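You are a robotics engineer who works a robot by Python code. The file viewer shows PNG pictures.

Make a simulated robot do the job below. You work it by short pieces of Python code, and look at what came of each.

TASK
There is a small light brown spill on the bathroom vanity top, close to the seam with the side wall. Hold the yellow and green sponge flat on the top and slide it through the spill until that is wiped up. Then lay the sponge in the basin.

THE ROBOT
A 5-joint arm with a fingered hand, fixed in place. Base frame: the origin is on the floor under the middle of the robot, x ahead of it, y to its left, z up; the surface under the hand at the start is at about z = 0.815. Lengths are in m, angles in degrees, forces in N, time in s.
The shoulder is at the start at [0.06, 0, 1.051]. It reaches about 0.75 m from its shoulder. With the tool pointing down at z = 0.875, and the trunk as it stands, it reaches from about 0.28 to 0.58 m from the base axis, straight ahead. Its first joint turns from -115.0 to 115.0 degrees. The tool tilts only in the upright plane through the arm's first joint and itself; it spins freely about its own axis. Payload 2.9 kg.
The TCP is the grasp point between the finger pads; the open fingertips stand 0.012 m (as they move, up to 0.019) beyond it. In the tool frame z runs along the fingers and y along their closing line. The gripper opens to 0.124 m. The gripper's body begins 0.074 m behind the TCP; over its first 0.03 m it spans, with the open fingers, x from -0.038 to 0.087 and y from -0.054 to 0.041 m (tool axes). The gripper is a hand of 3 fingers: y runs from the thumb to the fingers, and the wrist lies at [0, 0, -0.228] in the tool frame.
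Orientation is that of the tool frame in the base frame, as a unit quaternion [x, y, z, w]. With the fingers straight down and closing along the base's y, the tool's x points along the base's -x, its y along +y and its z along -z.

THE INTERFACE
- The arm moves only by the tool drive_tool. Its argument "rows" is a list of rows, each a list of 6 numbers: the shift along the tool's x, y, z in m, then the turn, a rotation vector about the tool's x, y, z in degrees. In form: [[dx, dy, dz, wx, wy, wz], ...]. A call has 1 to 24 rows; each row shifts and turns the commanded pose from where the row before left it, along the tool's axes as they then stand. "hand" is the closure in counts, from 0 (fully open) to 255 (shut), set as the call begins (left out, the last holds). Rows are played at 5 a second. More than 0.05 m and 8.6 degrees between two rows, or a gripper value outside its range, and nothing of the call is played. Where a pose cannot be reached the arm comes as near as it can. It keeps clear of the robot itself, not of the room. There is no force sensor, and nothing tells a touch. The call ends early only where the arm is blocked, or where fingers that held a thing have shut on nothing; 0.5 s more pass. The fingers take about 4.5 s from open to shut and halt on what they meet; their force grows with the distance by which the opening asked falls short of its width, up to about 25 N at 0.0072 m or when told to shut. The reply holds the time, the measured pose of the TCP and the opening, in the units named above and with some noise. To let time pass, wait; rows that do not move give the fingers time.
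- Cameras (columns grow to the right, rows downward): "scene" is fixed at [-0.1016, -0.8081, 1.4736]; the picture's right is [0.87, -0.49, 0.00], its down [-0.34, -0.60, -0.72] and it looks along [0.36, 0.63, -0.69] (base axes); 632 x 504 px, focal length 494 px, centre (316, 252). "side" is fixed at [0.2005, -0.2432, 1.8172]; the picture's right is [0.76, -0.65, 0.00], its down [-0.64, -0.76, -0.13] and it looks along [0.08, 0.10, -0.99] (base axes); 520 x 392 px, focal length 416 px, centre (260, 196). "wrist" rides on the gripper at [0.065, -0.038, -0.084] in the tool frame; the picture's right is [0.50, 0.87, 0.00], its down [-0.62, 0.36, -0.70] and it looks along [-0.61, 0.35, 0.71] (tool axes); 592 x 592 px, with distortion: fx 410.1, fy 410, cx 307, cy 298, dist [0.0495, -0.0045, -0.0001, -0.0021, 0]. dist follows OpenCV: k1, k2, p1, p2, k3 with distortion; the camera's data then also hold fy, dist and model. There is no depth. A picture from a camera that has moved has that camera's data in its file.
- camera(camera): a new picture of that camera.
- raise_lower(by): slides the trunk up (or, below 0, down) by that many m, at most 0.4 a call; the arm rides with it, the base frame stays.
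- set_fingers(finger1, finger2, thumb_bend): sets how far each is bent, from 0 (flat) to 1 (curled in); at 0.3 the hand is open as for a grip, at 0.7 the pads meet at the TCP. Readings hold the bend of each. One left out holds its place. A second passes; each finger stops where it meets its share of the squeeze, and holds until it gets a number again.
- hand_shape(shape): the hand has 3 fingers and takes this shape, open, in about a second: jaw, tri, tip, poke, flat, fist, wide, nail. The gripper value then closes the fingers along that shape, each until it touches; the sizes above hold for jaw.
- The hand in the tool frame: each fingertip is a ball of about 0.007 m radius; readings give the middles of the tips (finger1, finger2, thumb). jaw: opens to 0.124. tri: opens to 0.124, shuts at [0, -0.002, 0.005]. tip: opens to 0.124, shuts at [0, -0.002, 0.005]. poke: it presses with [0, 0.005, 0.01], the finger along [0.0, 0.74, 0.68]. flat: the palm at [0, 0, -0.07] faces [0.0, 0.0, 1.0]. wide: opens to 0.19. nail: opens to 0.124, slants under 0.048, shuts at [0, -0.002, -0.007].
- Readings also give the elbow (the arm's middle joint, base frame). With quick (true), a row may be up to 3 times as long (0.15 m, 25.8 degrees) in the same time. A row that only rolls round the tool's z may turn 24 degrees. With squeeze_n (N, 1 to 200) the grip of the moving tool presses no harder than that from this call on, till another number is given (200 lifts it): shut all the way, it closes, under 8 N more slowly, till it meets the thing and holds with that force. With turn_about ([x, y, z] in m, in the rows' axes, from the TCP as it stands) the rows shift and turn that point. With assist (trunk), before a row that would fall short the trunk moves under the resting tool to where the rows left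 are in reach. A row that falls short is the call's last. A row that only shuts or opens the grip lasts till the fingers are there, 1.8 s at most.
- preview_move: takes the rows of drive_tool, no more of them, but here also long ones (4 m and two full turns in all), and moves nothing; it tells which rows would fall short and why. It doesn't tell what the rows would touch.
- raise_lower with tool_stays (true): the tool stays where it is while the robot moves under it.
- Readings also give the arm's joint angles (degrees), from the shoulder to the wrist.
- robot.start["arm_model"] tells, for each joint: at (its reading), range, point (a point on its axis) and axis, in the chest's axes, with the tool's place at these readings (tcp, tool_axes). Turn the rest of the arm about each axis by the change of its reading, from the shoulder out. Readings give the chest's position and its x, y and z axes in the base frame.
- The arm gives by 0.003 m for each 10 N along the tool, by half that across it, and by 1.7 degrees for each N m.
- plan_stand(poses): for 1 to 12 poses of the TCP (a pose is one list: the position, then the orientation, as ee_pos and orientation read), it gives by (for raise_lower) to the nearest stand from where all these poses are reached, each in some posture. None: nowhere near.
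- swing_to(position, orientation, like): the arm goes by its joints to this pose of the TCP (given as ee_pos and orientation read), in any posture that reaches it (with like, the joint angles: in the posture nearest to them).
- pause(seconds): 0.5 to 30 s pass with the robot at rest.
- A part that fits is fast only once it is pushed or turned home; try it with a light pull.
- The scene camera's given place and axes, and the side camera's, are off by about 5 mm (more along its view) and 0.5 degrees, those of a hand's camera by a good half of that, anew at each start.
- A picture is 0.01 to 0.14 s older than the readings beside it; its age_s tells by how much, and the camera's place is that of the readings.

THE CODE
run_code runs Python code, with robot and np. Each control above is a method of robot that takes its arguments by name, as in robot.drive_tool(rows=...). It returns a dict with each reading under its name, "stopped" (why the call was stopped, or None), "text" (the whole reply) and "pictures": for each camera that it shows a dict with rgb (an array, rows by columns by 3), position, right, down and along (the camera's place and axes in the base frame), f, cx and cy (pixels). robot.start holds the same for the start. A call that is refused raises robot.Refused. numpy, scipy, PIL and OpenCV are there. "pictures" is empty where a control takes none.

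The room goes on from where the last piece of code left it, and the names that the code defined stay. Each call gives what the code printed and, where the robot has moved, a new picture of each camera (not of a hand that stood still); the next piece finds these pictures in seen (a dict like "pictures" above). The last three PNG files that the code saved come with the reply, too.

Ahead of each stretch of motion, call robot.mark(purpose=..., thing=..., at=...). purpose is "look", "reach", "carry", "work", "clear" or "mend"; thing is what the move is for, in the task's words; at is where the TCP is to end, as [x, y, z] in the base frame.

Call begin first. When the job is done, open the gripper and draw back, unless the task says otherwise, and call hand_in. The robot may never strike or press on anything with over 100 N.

Request:
begin()

```text
The code runs in /workdir/runs/start0.
time_s: 0.0
ee_pos: [0.3829, -0.1982, 1.1194]
orientation: [0.0, 1.0, -0.001, 0.0]
width: 0.1241
shape: jaw
bend: [0.3, 0.3, 0.3]
fingertips: [[0.0588, 0.0346, 0.0048], [-0.0589, 0.0342, 0.0052], [0.0002, -0.0692, 0.0051]]
joint angles: [31.6, 25.4, 0.0, 61.6, 0.0, 93.1, -121.6]
elbow: [0.1901, -0.0802, 1.303]
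trunk travel left (down, up): [-0.592, 0.398]
chest position: [-0.0002, -0.0005, 1.0524]
chest axes: [[1.0, 0.0, -0.0004], [0.0, 1.0, -0.0003], [0.0004, 0.0003, 1.0]]
at 0 s; pictures: scene, wrist, side
```

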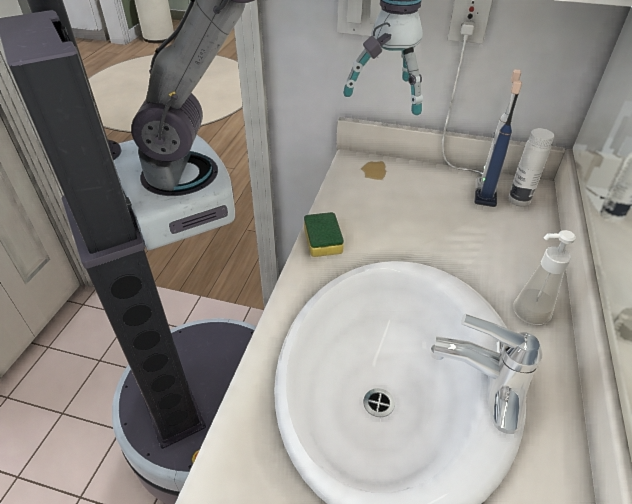

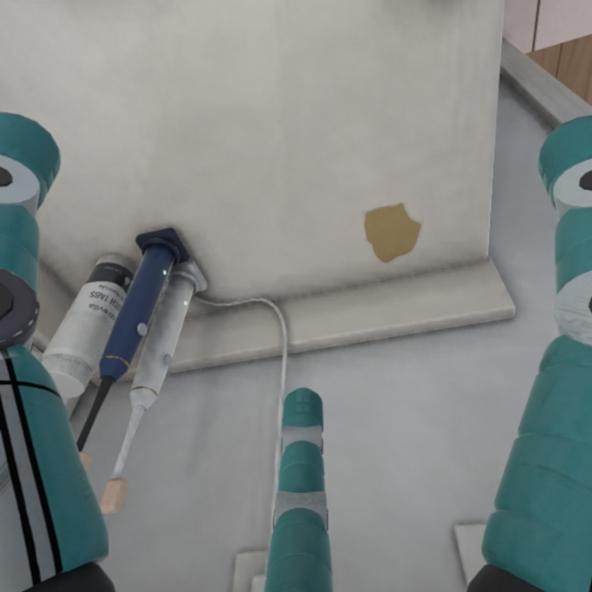

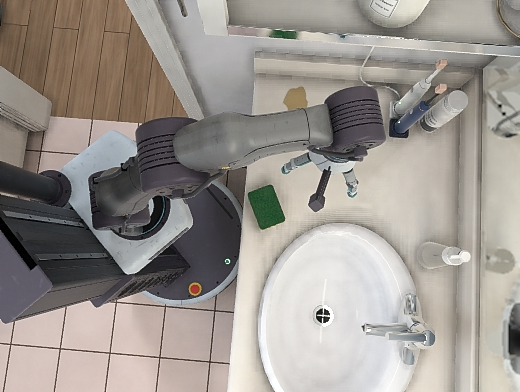

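```python
import numpy as np, cv2
from PIL import Image
S=robot.start
print({k:v for k,v in S.items() if k not in('pictures',)})
for c,p in S['pictures'].items():
    print(c,{k:v for k,v in p.items() if k!='rgb'})
def crop(p,box,s,name):
    im=Image.fromarray(np.asarray(p['rgb']).astype(np.uint8)).crop(box)
    im=im.resize((im.width*s,im.height*s),Image.BICUBIC); im.save(name)
P0=S['pictures']
crop(P0['scene'],(280,110,440,270),6,'a.png')
crop(P0['side'],(220,40,400,240),5,'b.png')
crop(P0['wrist'],(320,160,540,360),5,'c.png')
```

```text
{'stopped': None, 'text': 'time_s: 0.0\nee_pos: [0.3829, -0.1982, 1.1194]\norientation: [0.0, 1.0, -0.001, 0.0]\nwidth: 0.1241\nshape: jaw\nbend: [0.3, 0.3, 0.3]\nfingertips: [[0.0588, 0.0346, 0.0048], [-0.0589, 0.0342, 0.0052], [0.0002, -0.0692, 0.0051]]\njoint angles: [31.6, 25.4, 0.0, 61.6, 0.0, 93.1, -121.6]\nelbow: [0.1901, -0.0802, 1.303]\ntrunk travel left (down, up): [-0.592, 0.398]\nchest position: [-0.0002, -0.0005, 1.0524]\nchest axes: [[1.0, 0.0, -0.0004], [0.0, 1.0, -0.0003], [0.0004, 0.0003, 1.0]]', 'time_s': 0.0, 'ee_pos': [0.3829, -0.1982, 1.1194], 'orientation': [0.0, 1.0, -0.001, 0.0], 'width': 0.1241, 'shape': 'jaw', 'bend': [0.3, 0.3, 0.3], 'fingertips': [[0.0588, 0.0346, 0.0048], [-0.0589, 0.0342, 0.0052], [0.0002, -0.0692, 0.0051]], 'joint angles': [31.6, 25.4, 0.0, 61.6, 0.0, 93.1, -121.6], 'elbow': [0.1901, -0.0802, 1.303], 'trunk travel left (down, up)': [-0.592, 0.398], 'chest position': [-0.0002, -0.0005, 1.0524], 'chest axes': [[1.0, 0.0, -0.0004], [0.0, 1.0, -0.0003], [0.0004, 0.0003, 1.0]], 'arm_model': {'at': [31.61, 25.35, 0.0, 61.59, 0.0, 93.05, -121.61], 'range': [[-112.0, 112.0], [-18.0, 155.0], [0.0, 0.0], [2.0, 147.0], [0.0, 0.0], [-115.0, 115.0], [-172.0, 172.0]], 'point': [[0.0597, -0.0003, -0.0999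], [0.0596, -0.0003, 0.0001], [0.0917, -0.0201, 0.0798], [0.192, -0.082, 0.2515], [0.2521, -0.1189, 0.2883], [0.3829, -0.1995, 0.2965], [0.3829, -0.1994, 0.2265]], 'axis': [[0.0004, 0.0003, -1.0], [0.5242, 0.8516, 0.0005], [0.0, 0.0, 0.0], [0.5242, 0.8516, 0.0005], [0.0, 0.0, 0.0], [0.5242, 0.8516, 0.0005], [0.0004, 0.0003, -1.0]], 'slides': [False, False, False, False, False, False, False], 'tcp': [0.383, -0.1994, 0.0684], 'tool_axes': [[-1.0, 0.0, -0.0004], [0.0, 1.0, 0.0003], [0.0004, 0.0003, -1.0]]}}
scene {'position': array([-0.1016, -0.8081,  1.4736]), 'right': array([ 0.8693, -0.4943,  0.    ]), 'down': array([-0.3416, -0.6007, -0.7229]), 'along': array([ 0.3573,  0.6284, -0.691 ]), 'f': 493.5, 'cx': 316.0, 'cy': 252.0, 'age_s': 0.1}
wrist {'position': array([ 0.3178, -0.2374,  1.2036]), 'right': array([-5.004e-01,  8.658e-01,  8.000e-04]), 'down': array([0.6168, 0.3558, 0.7022]), 'along': array([ 0.6076,  0.352 , -0.712 ]), 'f': 410.1, 'cx': 307.0, 'cy': 298.0, 'fy': 410.0, 'dist': array([ 0.0495, -0.0045, -0.0001, -0.0021,  0.    ]), 'model': 'radial', 'age_s': 0.113}
side {'position': array([ 0.2005, -0.2432,  1.8172]), 'right': array([ 0.7627, -0.6467,  0.    ]), 'down': array([-0.6411, -0.7561, -0.1313]), 'along': array([ 0.0849,  0.1002, -0.9913]), 'f': 415.7, 'cx': 260.0, 'cy': 196.0, 'age_s': 0.105}
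at 0 s; pictures: a.png, b.png, c.png
```

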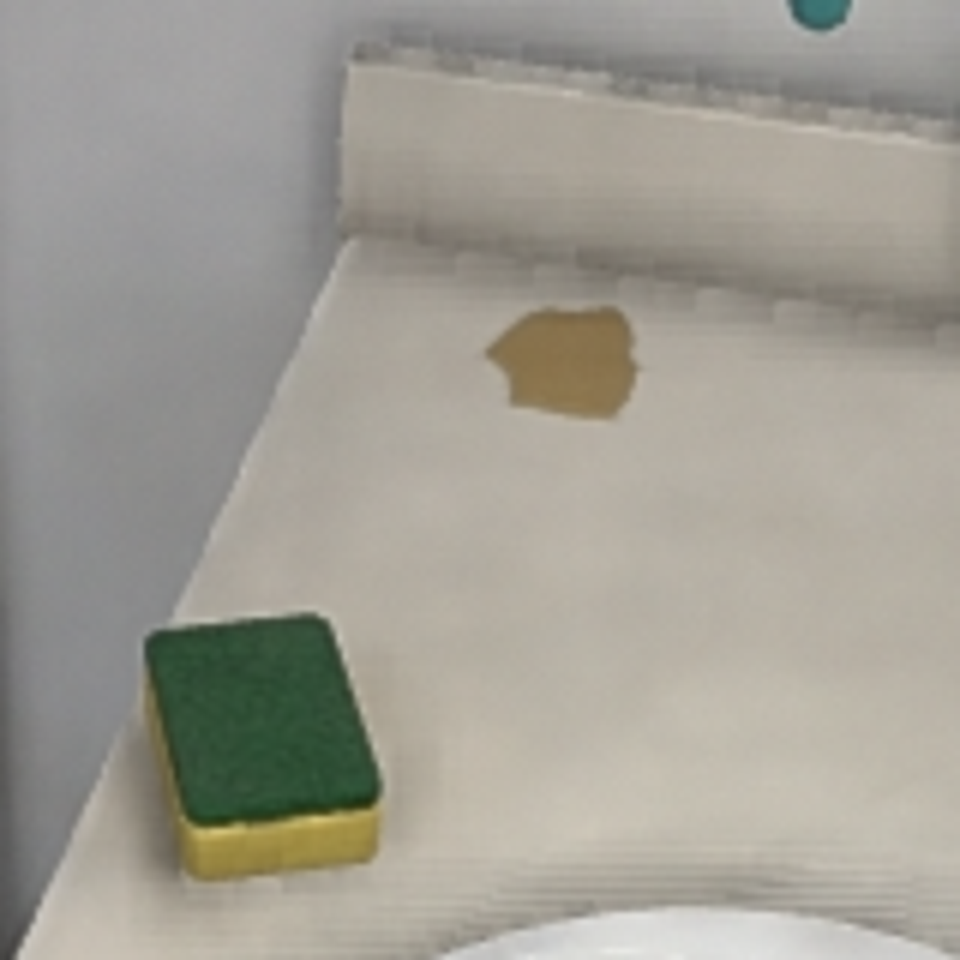

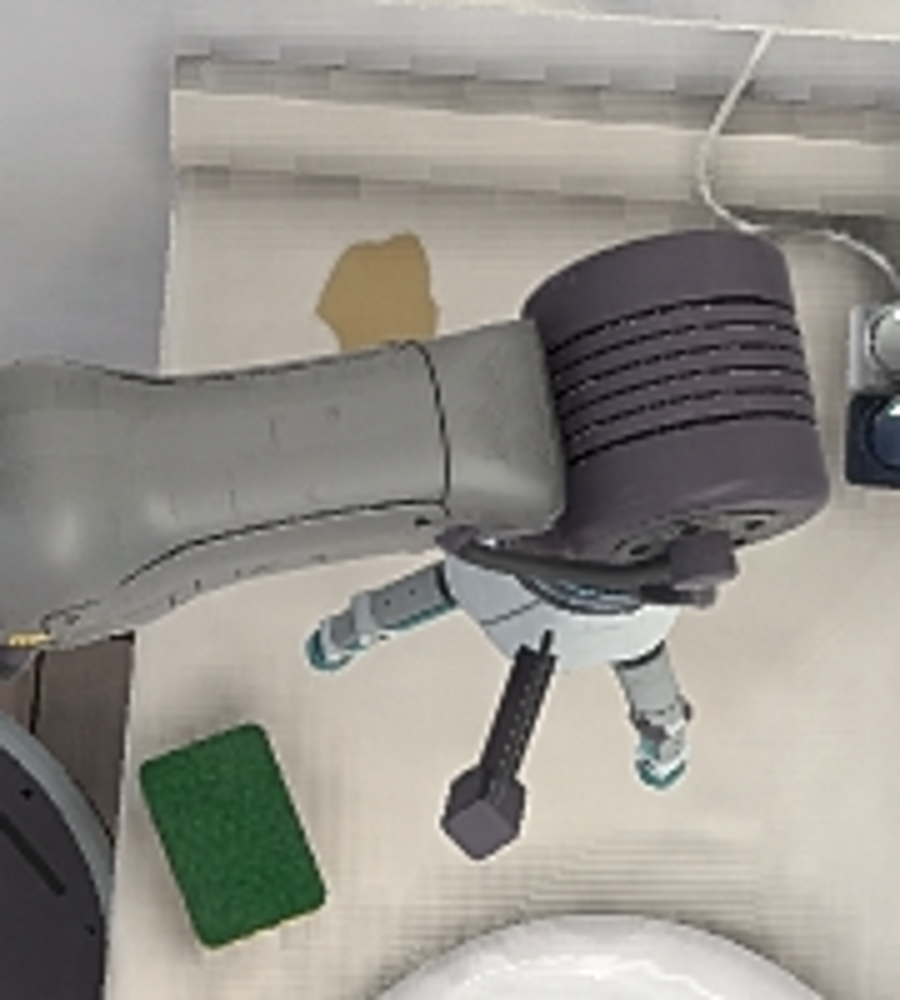

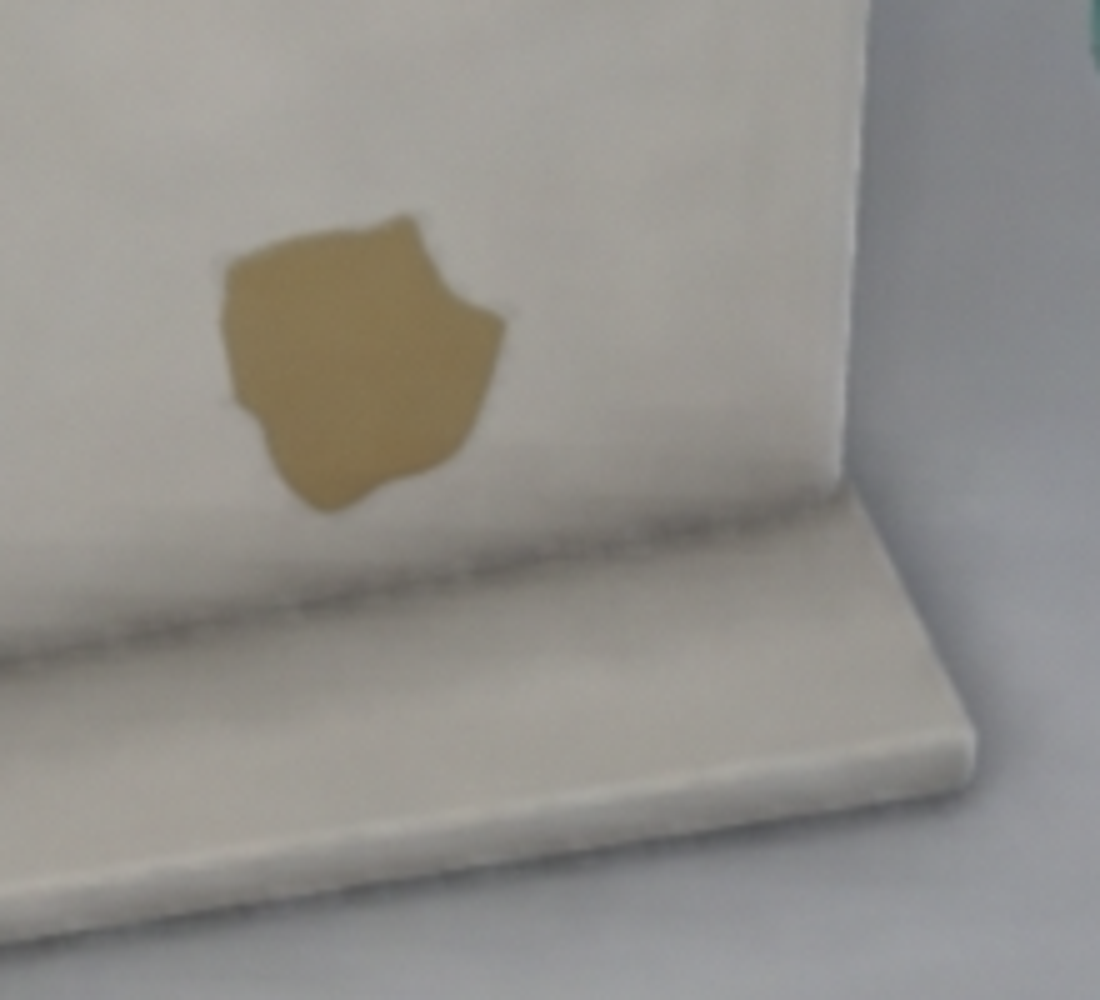

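```python
def ray(p,u,v):
    if 'dist' in p:
        K=np.array([[p['f'],0,p['cx']],[0,p['fy'],p['cy']],[0,0,1]])
        x,y=cv2.undistortPoints(np.array([[[u,v]]],float),K,np.array(p['dist']))[0,0]
    else:
        x=(u-p['cx'])/p['f']; y=(v-p['cy'])/p['f']
    d=np.array(p['right'])*x+np.array(p['down'])*y+np.array(p['along'])
    return np.array(p['position']),d/np.linalg.norm(d)
def onz(p,u,v,z):
    o,d=ray(p,u,v); return o+d*(z-o[2])/d[2]
def tri(obs):
    A=np.zeros((3,3));b=np.zeros(3);R=[]
    for p,u,v in obs:
        o,d=ray(p,u,v);M=np.eye(3)-np.outer(d,d);A+=M;b+=M@o;R.append((o,M))
    X=np.linalg.solve(A,b)
    return X,[round(float(np.linalg.norm(M@(X-o))),4) for o,M in R]
def proj(p,X):
    X=np.atleast_2d(X)-p['position']
    c=np.stack([X@p['right'],X@p['down'],X@p['along']],1)
    if 'dist' in p:
        K=np.array([[p['f'],0,p['cx']],[0,p['fy'],p['cy']],[0,0,1]])
        return cv2.projectPoints(c,np.zeros(3),np.zeros(3),K,np.array(p['dist']))[0][:,0]
    return np.stack([c[:,0]/c[:,2]*p['f']+p['cx'],c[:,1]/c[:,2]*p['f']+p['cy']],1)
np.set_printoptions(precision=4,suppress=True)
sc,sd,wr=P0['scene'],P0['side'],P0['wrist']
A=lambda x,y:(sc,280+x/6-.5,110+y/6-.5)
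B=lambda x,y:(sd,220+x/5-.5,40+y/5-.5)
C=lambda x,y:(wr,320+x/5-.5,160+y/5-.5)
pts={'spill left':[A(485,353),B(317,311),C(506,320)],
'spill top right':[A(618,307),B(413,233),C(328,514)],
'spill bl':[A(511,405),C(410,213)],
'spill br':[A(615,419),C(228,268)],
'seam corner':[A(348,237),B(177,168),C(843,488)],
'splash top front':[A(349,62),B(172,92),C(972,730)],
'sp TL':[A(142,634),B(136,765)],
'sp TR':[A(326,610),B(259,719)],
'sp BR':[A(386,803),B(330,903)],
'sp BL':[A(187,830),B(207,952)],
'drain':[(sc,378,402),(sd,323,315.5)]}
for k,o in pts.items():
    print(k,tri(o),[onz(*q,0.815) for q in o])
for z in (0.84,0.845,0.85):
    for k in ['sp TL','sp TR','sp BR','sp BL']:
        print(z,k,[onz(*q,z) for q in pts[k]])
print('seam',[onz(*C(*q),.815) for q in [(843,488),(500,567),(0,665)]],[onz(*A(*q),.815) for q in [(348,237),(950,325)]],[onz(*B(*q),.815) for q in [(177,168),(690,208)]])
```

```text
spill left (array([0.4885, 0.0108, 0.7981]), [0.0032, 0.0038, 0.0056]) [array([ 0.4699, -0.0135,  0.815 ]), array([0.4844, 0.0029, 0.815 ]), array([0.4835, 0.0067, 0.815 ])]
spill top right (array([0.5532, 0.0098, 0.8001]), [0.0037, 0.0034, 0.0059]) [array([ 0.5339, -0.0127,  0.815 ]), array([0.5479, 0.0026, 0.815 ]), array([0.5485, 0.0069, 0.815 ])]
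spill bl (array([ 0.4844, -0.0139,  0.7857]), [0.0001, 0.0001]) [array([ 0.4593, -0.0477,  0.815 ]), array([ 0.4727, -0.0296,  0.815 ])]
spill br (array([ 0.5175, -0.0405,  0.7837]), [0.001, 0.001]) [array([ 0.4886, -0.0749,  0.815 ]), array([ 0.5035, -0.0556,  0.815 ])]
seam corner (array([0.4845, 0.114 , 0.7991]), [0.0046, 0.0026, 0.0069]) [array([0.4672, 0.0848, 0.815 ]), array([0.4794, 0.1058, 0.815 ]), array([0.4805, 0.1091, 0.815 ])]
splash top front (array([0.4835, 0.1153, 0.8821]), [0.0058, 0.0022, 0.0076]) [array([0.5432, 0.2082, 0.815 ]), array([0.5037, 0.1384, 0.815 ]), array([0.5227, 0.2026, 0.815 ])]
sp TL (array([ 0.2644, -0.1153,  0.8294]), [0.002, 0.002]) [array([ 0.2708, -0.0988,  0.815 ]), array([ 0.2672, -0.1144,  0.815 ])]
sp TR (array([ 0.3242, -0.1369,  0.8312]), [0.0016, 0.0016]) [array([ 0.3335, -0.1192,  0.815 ]), array([ 0.3276, -0.1359,  0.815 ])]
sp BR (array([ 0.293 , -0.2259,  0.8267]), [0.0014, 0.0014]) [array([ 0.2987, -0.2148,  0.815 ]), array([ 0.2953, -0.2264,  0.815 ])]
sp BL (array([ 0.2322, -0.2053,  0.8261]), [0.0025, 0.0025]) [array([ 0.2357, -0.1938,  0.815 ]), array([ 0.2348, -0.2061,  0.815 ])]
drain (array([ 0.2153, -0.4778,  0.6858]), [0.0035, 0.0035]) [array([ 0.1607, -0.5306,  0.815 ]), array([ 0.2163, -0.4527,  0.815 ])]
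0.84 sp TL [array([ 0.2566, -0.1257,  0.84  ]), array([ 0.2655, -0.1176,  0.84  ])]
0.84 sp TR [array([ 0.317 , -0.1453,  0.84  ]), array([ 0.3244, -0.1386,  0.84  ])]
0.84 sp BR [array([ 0.2836, -0.2373,  0.84  ]), array([ 0.293 , -0.2269,  0.84  ])]
0.84 sp BL [array([ 0.2229, -0.2171,  0.84  ]), array([ 0.2339, -0.207 ,  0.84  ])]
0.845 sp TL [array([ 0.2538, -0.1311,  0.845 ]), array([ 0.2652, -0.1183,  0.845 ])]
0.845 sp TR [array([ 0.3137, -0.1506,  0.845 ]), array([ 0.3238, -0.1391,  0.845 ])]
0.845 sp BR [array([ 0.2805, -0.2418,  0.845 ]), array([ 0.2925, -0.227 ,  0.845 ])]
0.845 sp BL [array([ 0.2204, -0.2218,  0.845 ]), array([ 0.2338, -0.2072,  0.845 ])]
0.85 sp TL [array([ 0.251 , -0.1365,  0.85  ]), array([ 0.2649, -0.1189,  0.85  ])]
0.85 sp TR [array([ 0.3104, -0.1558,  0.85  ]), array([ 0.3232, -0.1396,  0.85  ])]
0.85 sp BR [array([ 0.2775, -0.2463,  0.85  ]), array([ 0.292, -0.227,  0.85 ])]
0.85 sp BL [array([ 0.2178, -0.2265,  0.85  ]), array([ 0.2336, -0.2073,  0.85  ])]
seam [array([0.4805, 0.1091, 0.815 ]), array([0.5408, 0.0547, 0.815 ]), array([ 0.6324, -0.0361,  0.815 ])] [array([0.4672, 0.0848, 0.815 ]), array([ 0.6408, -0.0882,  0.815 ])] [array([0.4794, 0.1058, 0.815 ]), array([ 0.6633, -0.0779,  0.815 ])]
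at 0 s; pictures: none, as the robot has not moved
```

```python
from scipy.spatial.transform import Rotation as Rot
def avg(cam,n=5):
    L=[robot.camera(camera=cam) for _ in range(n)]
    ps=[l['pictures'][cam] for l in L]
    p=dict(ps[0]); p['rgb']=np.mean([q['rgb'] for q in ps],0)
    for k in('position','right','down','along'): p[k]=np.mean([q[k] for q in ps],0)
    return p,L
V0={}
for c in('scene','side','wrist'):
    V0[c],L=avg(c)
print(L[0].keys()); print([l.get('ee_pos') for l in L],[l.get('time_s') for l in L]); print([l['pictures']['wrist']['position'] for l in L])
R0=Rot.from_quat(S['orientation']); tips0=np.array(S['ee_pos'])+R0.apply(S['fingertips'])
for c in V0: print(c,proj(V0[c],tips0))
crop(V0['scene'],(325,0,505,130),6,'a.png')
crop(V0['side'],(270,140,380,220),9,'b.png')
crop(V0['scene'],(295,200,355,265),15,'c.png')
```

```text
dict_keys(['stopped', 'text', 'taken', 'pictures'])
[None, None, None, None, None] [None, None, None, None, None]
[array([ 0.3178, -0.2374,  1.2036]), array([ 0.3178, -0.2374,  1.2036]), array([ 0.3178, -0.2374,  1.2036]), array([ 0.3178, -0.2374,  1.2036]), array([ 0.3178, -0.2374,  1.2036])]
scene [[347.5568  84.6883]
 [405.6984  69.8878]
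 [415.6992 102.4622]]
side [[284.8822 168.5835]
 [336.1215 125.9348]
 [350.5687 192.3504]]
wrist [[579.5341 152.1873]
 [310.4903 397.1703]
 [ 39.4189 146.2367]]
at 0 s; pictures: a.png, b.png, c.png
```

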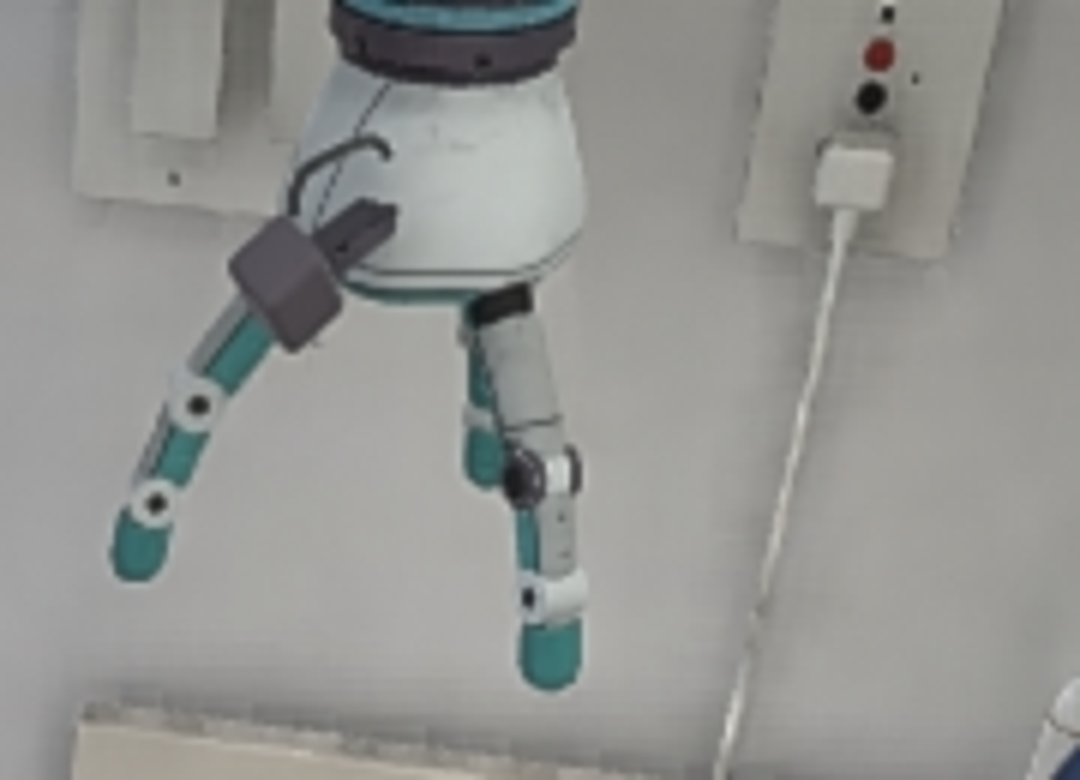

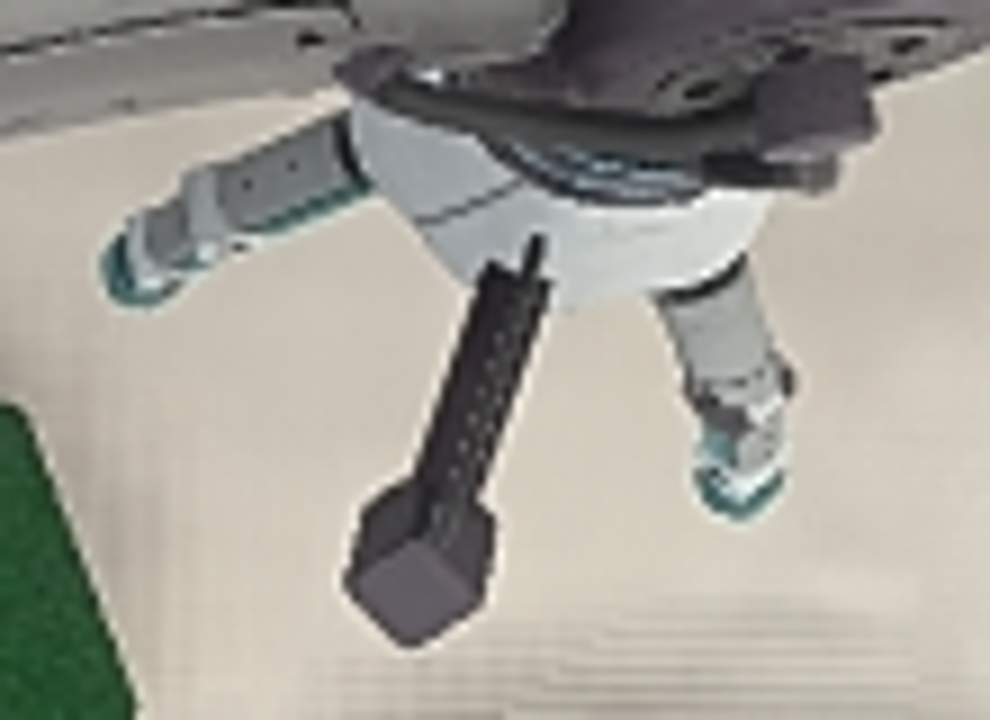

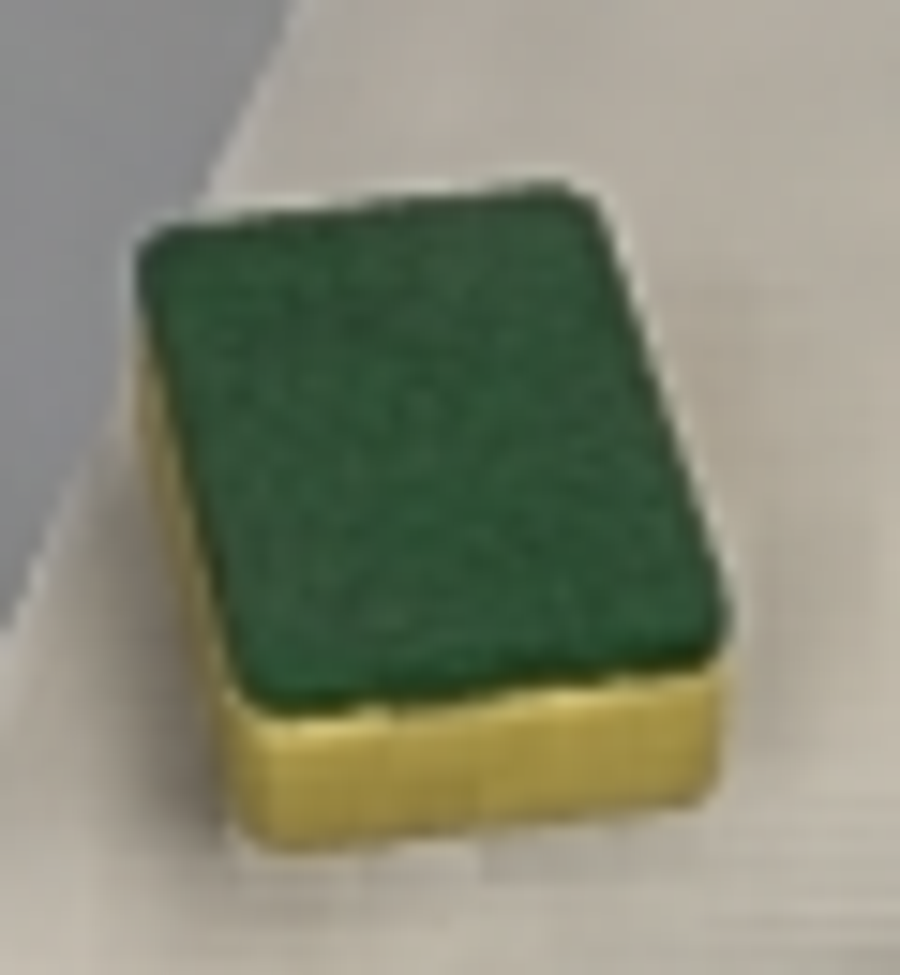

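```python
from scipy.optimize import least_squares
def corr(p,x):
    M=np.stack([p['right'],p['down'],p['along']],1)
    M2=M@Rot.from_rotvec(x[3:6]).as_matrix()
    q=dict(p); q['position']=p['position']+M@x[:3]; q['right'],q['down'],q['along']=M2.T
    return q
for p,n in((sc,'scene'),(sd,'side'),(wr,'wrist')): p['name']=n
for n in V0: V0[n]['name']=n
known=[(sc,347.6,92.2,tips0[0],1),(sc,405.8,77,tips0[1],1),(sc,416.2,109.8,tips0[2],1),(sd,285.1,169.3,tips0[0],1),(sd,351.5,192.8,tips0[2],1),(wr,303,407,tips0[1],3)]
plane={'spill left':0,'spill top right':0,'spill bl':0,'spill br':0,'seam corner':0,'sp TL':1,'sp TR':1,'sp BR':1,'sp BL':1}
CI={'scene':0,'side':1,'wrist':2}
def BA():
    keys=list(pts)
    x0=np.r_[np.zeros(18),.815,.845,np.concatenate([tri(pts[k])[0] for k in keys])]
    sig=np.r_[[.004,.004,.008],[np.radians(.45)]*3]
    def f(x):
        r=[x[:6]/sig,x[6:12]/sig,x[12:18]/(sig*.55)]
        cam=lambda p:corr(p,x[6*CI[p['name']]:][:6])
        for p,u,v,X,s in known: r.append((proj(cam(p),X)[0]-[u,v])/s)
        for i,k in enumerate(keys):
            X=x[20+3*i:23+3*i]
            for p,u,v in pts[k]: r.append((proj(cam(p),X)[0]-[u,v])/.8)
            if k in plane: r.append([(X[2]-x[18+plane[k]])/.0005])
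        return np.concatenate(r)
    s=least_squares(f,x0,x_scale=.005)
    sg=np.sqrt(np.diag(np.linalg.inv(s.jac.T@s.jac)))
    print('cost',s.cost,len(s.fun)-len(x0),'z',s.x[18:20],sg[18:20]); print(s.x[:18].reshape(3,6))
    out={k:s.x[20+3*i:23+3*i] for i,k in enumerate(keys)}
    for i,k in enumerate(keys): print(k,out[k],sg[20+3*i:23+3*i])
    return s.x[:18].reshape(3,6),out
CX,PT=BA()
cc=lambda p,n=None:corr(p,CX[CI[n or p['name']]])
c=np.mean([PT[k] for k in['sp TL','sp TR','sp BR','sp BL']],0)
lg=(PT['sp TL']+PT['sp TR']-PT['sp BR']-PT['sp BL'])/2; sh=(PT['sp BR']+PT['sp TR']-PT['sp TL']-PT['sp BL'])/2
print(c,np.linalg.norm(lg),np.degrees(np.arctan2(lg[1],lg[0])),np.linalg.norm(sh),np.degrees(np.arctan2(sh[1],sh[0])))
```

```text
cost 6.983105201935747 38 z [0.8159 0.8436] [0.0043 0.0037]
[[ 0.001  -0.0043 -0.0005  0.0073 -0.0006 -0.0046]
 [ 0.0011 -0.0009 -0.0024  0.     -0.0044  0.0024]
 [ 0.0021 -0.002   0.0042 -0.0004 -0.0002  0.0001]]
spill left [0.482  0.0058 0.8159] [0.0026 0.0031 0.0043]
spill top right [0.5461 0.0059 0.816 ] [0.0031 0.0032 0.0043]
spill bl [ 0.4712 -0.0298  0.8159] [0.0026 0.0029 0.0043]
spill br [ 0.5015 -0.0556  0.8159] [0.0028 0.0027 0.0043]
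seam corner [0.479  0.1072 0.8159] [0.0027 0.0041 0.0043]
splash top front [0.4795 0.1112 0.8937] [0.0028 0.0045 0.0042]
sp TL [ 0.2632 -0.1146  0.8437] [0.0021 0.0027 0.0038]
sp TR [ 0.323  -0.1352  0.8437] [0.0021 0.0025 0.0038]
sp BR [ 0.2908 -0.2253  0.8436] [0.0021 0.0022 0.0038]
sp BL [ 0.2306 -0.2052  0.8435] [0.0021 0.0024 0.0038]
drain [ 0.2145 -0.4734  0.7021] [0.003  0.0028 0.0076]
[ 0.2769 -0.1701  0.8436] 0.09602974778555523 70.2688161850703 0.06337728433905676 -18.738128412636893
at 0 s; pictures: none, as the robot has not moved
```

```python
nv=np.array([.7071,.7071,0]); tv=np.array([.7071,-.7071,0])
def Rz(az): # tool straight down, tool y at azimuth az
    return Rot.from_euler('z',az-90,degrees=True)*Rot.from_quat([0,1,0,0])
cmd={'p':np.array([0.383,-0.199,1.120]),'R':Rz(90)}
def mkrows(poses):
    p,R=cmd['p'],cmd['R'];rows=[]
    for q,Q in poses:
        rows.append(list(map(float,np.r_[R.inv().apply(q-p),np.degrees((R.inv()*Q).as_rotvec())])));p,R=q,Q
    return rows
def show(r):
    print({k:r[k] for k in('stopped','time_s','ee_pos','orientation','width','bend','fingertips','joint angles','chest position')}); print('cmd',cmd['p'])
def go(poses,**kw):
    r=robot.drive_tool(rows=mkrows(poses),**kw); cmd['p'],cmd['R']=np.array(poses[-1][0]),poses[-1][1]; show(r); return r
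def ease(n): 
    s=np.arange(1,n+1)/n; return (1-np.cos(np.pi*s))/2
for uv in[(290,242),(300,233),(280,253),(330,222)]: print('rim',onz(cc(sd),*uv,.82))
print('spout',tri([(cc(sc),435,345),(cc(sd),362,327)]),'lever',tri([(cc(sc),467,319),(cc(sd),386,331)]))
print('soap',tri([(cc(sc),567,236),(cc(sd),465,257)]))
pre=np.array([0.2734,-0.180,0.90])
poses=[(cmd['p']+(pre-cmd['p'])*s,Rz(90+(70.6-90)*s)) for s in ease(10)]
print(robot.preview_move(rows=mkrows(poses+[(pre-[0,0,.065],Rz(70.6))]))['text'])
print(robot.plan_stand(poses=[list(p)+list(Rz(a).as_quat()) for p,a in[([.2734,-.18,.835],70.6),([.46,.03,.835],45),([.57,-.08,.835],45),([.18,-.44,.73],45)]]))
crop(V0['scene'],(260,240,580,504),3,'a.png');crop(V0['side'],(240,200,480,392),4,'b.png')
```

```text
rim [ 0.2667 -0.2706  0.82  ]
rim [ 0.299  -0.2699  0.82  ]
rim [ 0.2315 -0.2748  0.82  ]
rim [ 0.3712 -0.2968  0.82  ]
spout (array([ 0.2646, -0.5128,  0.8802]), [0.0037, 0.0037]) lever (array([ 0.2919, -0.5318,  0.9444]), [0.0033, 0.0033])
soap (array([ 0.4979, -0.5107,  0.9921]), [0.0003, 0.0003])
every row is in reach
fingertips at the last pose, as now bent (base frame): [[0.229, -0.128, 0.83], [0.341, -0.168, 0.83], [0.251, -0.245, 0.83]]
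{'stopped': None, 'text': 'by: None', 'by': None, 'pictures': {}}
at 0 s; pictures: scene, wrist, side, a.png, b.png
```

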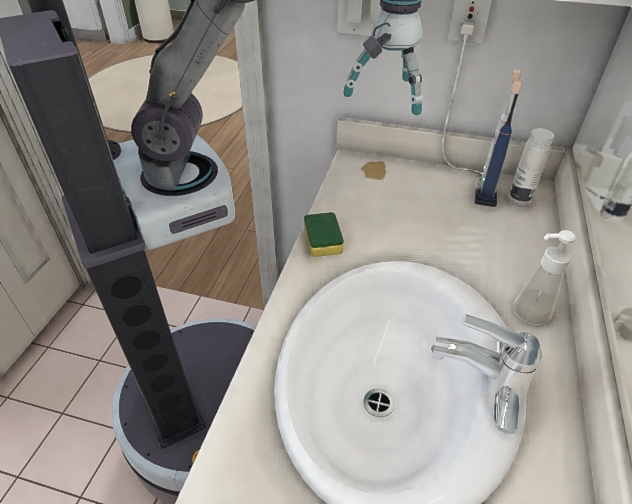

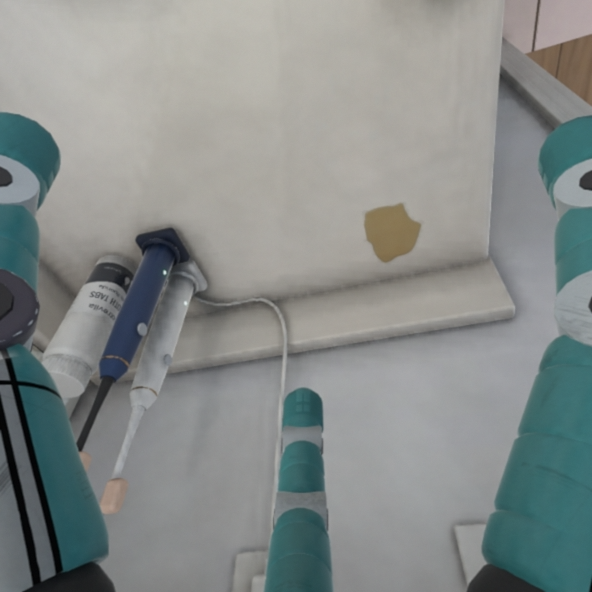

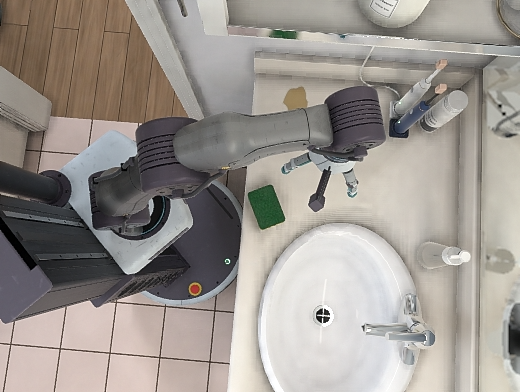

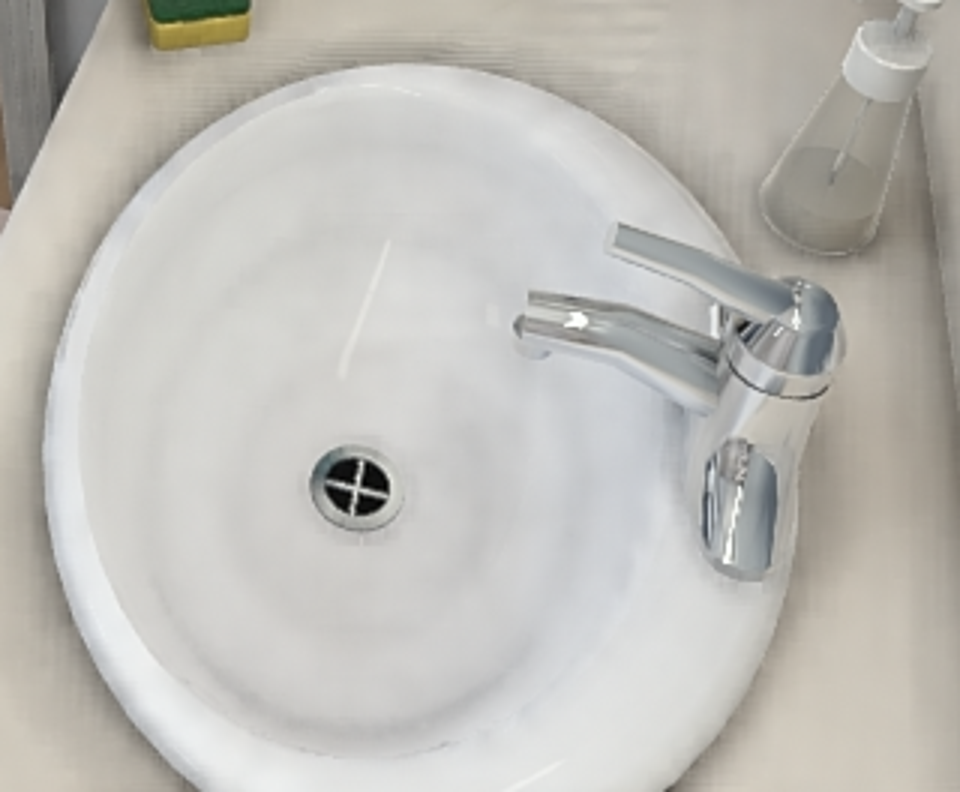

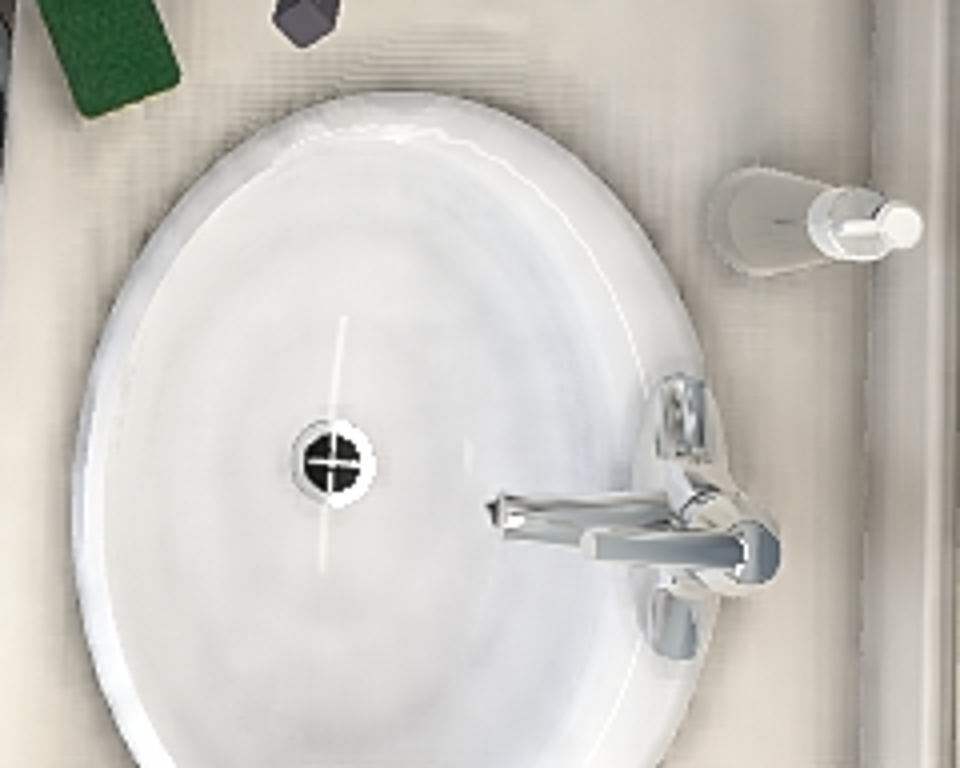

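```python
NT=lambda n,t,z:nv*n+tv*t+np.array([0,0,z])
for p,a in[(NT(.35,.29,.835),45),(NT(.35,.42,.835),45),(NT(.35,.44,.835),45),(NT(.35,.45,.835),45),(NT(.35,.44,.87),45),([.2,-.43,.73],45),([.2,-.43,.9],45),([.18,-.44,.73],45)]:
    p=np.array(p)
    print(p,robot.preview_move(rows=mkrows([(p,Rz(a))]))['text'].split('\n')[0],robot.plan_stand(poses=[list(p)+list(Rz(a).as_quat())])['by'])
def spillmask(p):
    a=np.asarray(p['rgb'],float); return (a[...,0]-a[...,2]>32)&(a[...,0]>a[...,1])
def spill(p,box,z=.816):
    m=spillmask(p);mm=np.zeros_like(m);mm[box[1]:box[3],box[0]:box[2]]=1;ys,xs=np.nonzero(m&mm)
    q=cc(p);X=np.array([onz(q,u,v,z) for u,v in zip(xs,ys)]);return X
for n,b in(('wrist',(350,190,430,270)),('scene',(355,155,395,185)),('side',(278,82,312,110))):
    X=spill(V0[n],b);print(n,'n',(X@nv).min(),(X@nv).max(),'t',(X@tv).min(),(X@tv).max())
for o in [C(843,488),C(500,567),C(0,665),A(348,237),A(950,325),B(177,168),B(690,208),(wr,265,300),(wr,230,303),(wr,283,320)]:
    X=onz(cc(o[0]),o[1],o[2],.816);print(o[0]['name'],X@nv,X@tv)
```

```text
[0.4525 0.0424 0.835 ] every row is in reach 0.0
[ 0.5445 -0.0495  0.835 ] every row is in reach 0.0
[ 0.5586 -0.0636  0.835 ] every row is in reach None
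[ 0.5657 -0.0707  0.835 ] every row is in reach None
[ 0.5586 -0.0636  0.87  ] every row is in reach None
[ 0.2  -0.43  0.73] every row is in reach -0.1
[ 0.2  -0.43  0.9 ] every row is in reach 0.1
[ 0.18 -0.44  0.73] every row is in reach -0.1
wrist n 0.3126545938942338 0.3888665642028399 t 0.33833918845408467 0.39704359276554363
scene n 0.31104767655147614 0.3897483785986855 t 0.33792765105585726 0.3973344197634693
side n 0.327298652855526 0.38749084926932753 t 0.33774293869430017 0.39847073492500085
wrist 0.4142493197068928 0.2629784376901324
wrist 0.41832847703019027 0.3428957633173828
wrist 0.41889589294961466 0.4702352398256931
scene 0.4139591426571109 0.26375921873889424
scene 0.4157016286244471 0.5127203192853894
side 0.4148920820644199 0.2613789670587254
side 0.41399326980668105 0.5214362652873806
wrist 0.41360654296037713 0.5428856872784914
wrist 0.40692803090381086 0.5894150548703561
wrist 0.45714454022920736 0.5316599051362426
at 0 s; pictures: scene, wrist, side
```

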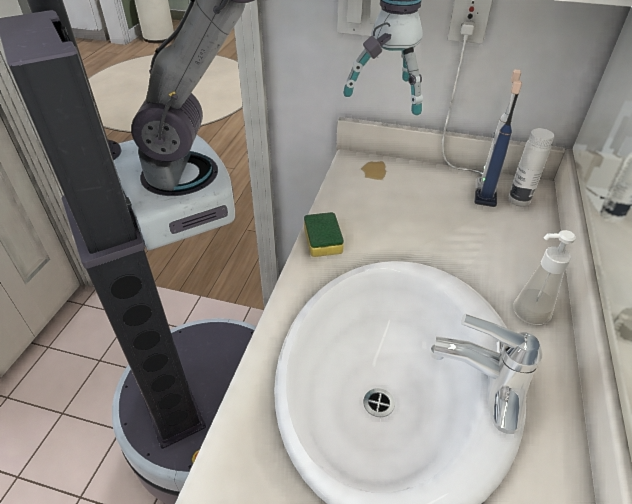

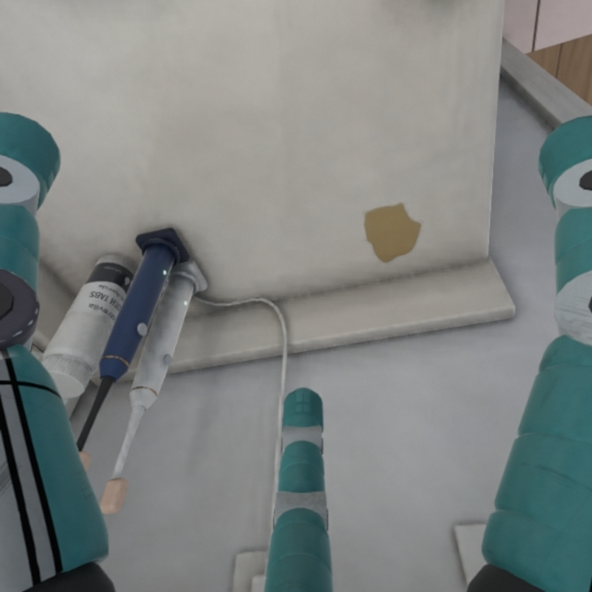

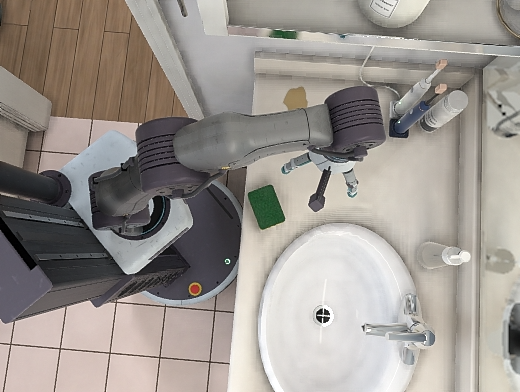

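```python
robot.mark(purpose='reach',thing='yellow and green sponge',at=[0.2734,-0.180,0.838])
pre=np.array([0.2734,-0.180,0.885])
r1=go([(cmd['p']+(pre-cmd['p'])*s,Rz(90+(70.6-90)*s)) for s in ease(10)],hand=35)
V1={}
for c in('scene','side','wrist'):
    V1[c],_=avg(c,3);V1[c]['name']=c
crop(V1['scene'],(270,150,400,270),8,'a.png');crop(V1['wrist'],(0,0,592,592),2,'b.png')
```

```text
{'stopped': None, 'time_s': 2.5, 'ee_pos': [0.2734, -0.1791, 0.8838], 'orientation': [0.168, 0.986, 0.0, 0.001], 'width': 0.1076, 'bend': [0.35, 0.35, 0.36], 'fingertips': [[0.0523, 0.0299, 0.0053], [-0.0511, 0.0301, 0.0053], [-0.0004, -0.0595, 0.0052]], 'joint angles': [40.0, 24.9, 0.0, 130.1, 0.0, 24.9, -110.6], 'chest position': [-0.0006, -0.0005, 1.0524]}
cmd [ 0.2734 -0.18    0.885 ]
at 2 s; pictures: scene, wrist, side, a.png, b.png
```

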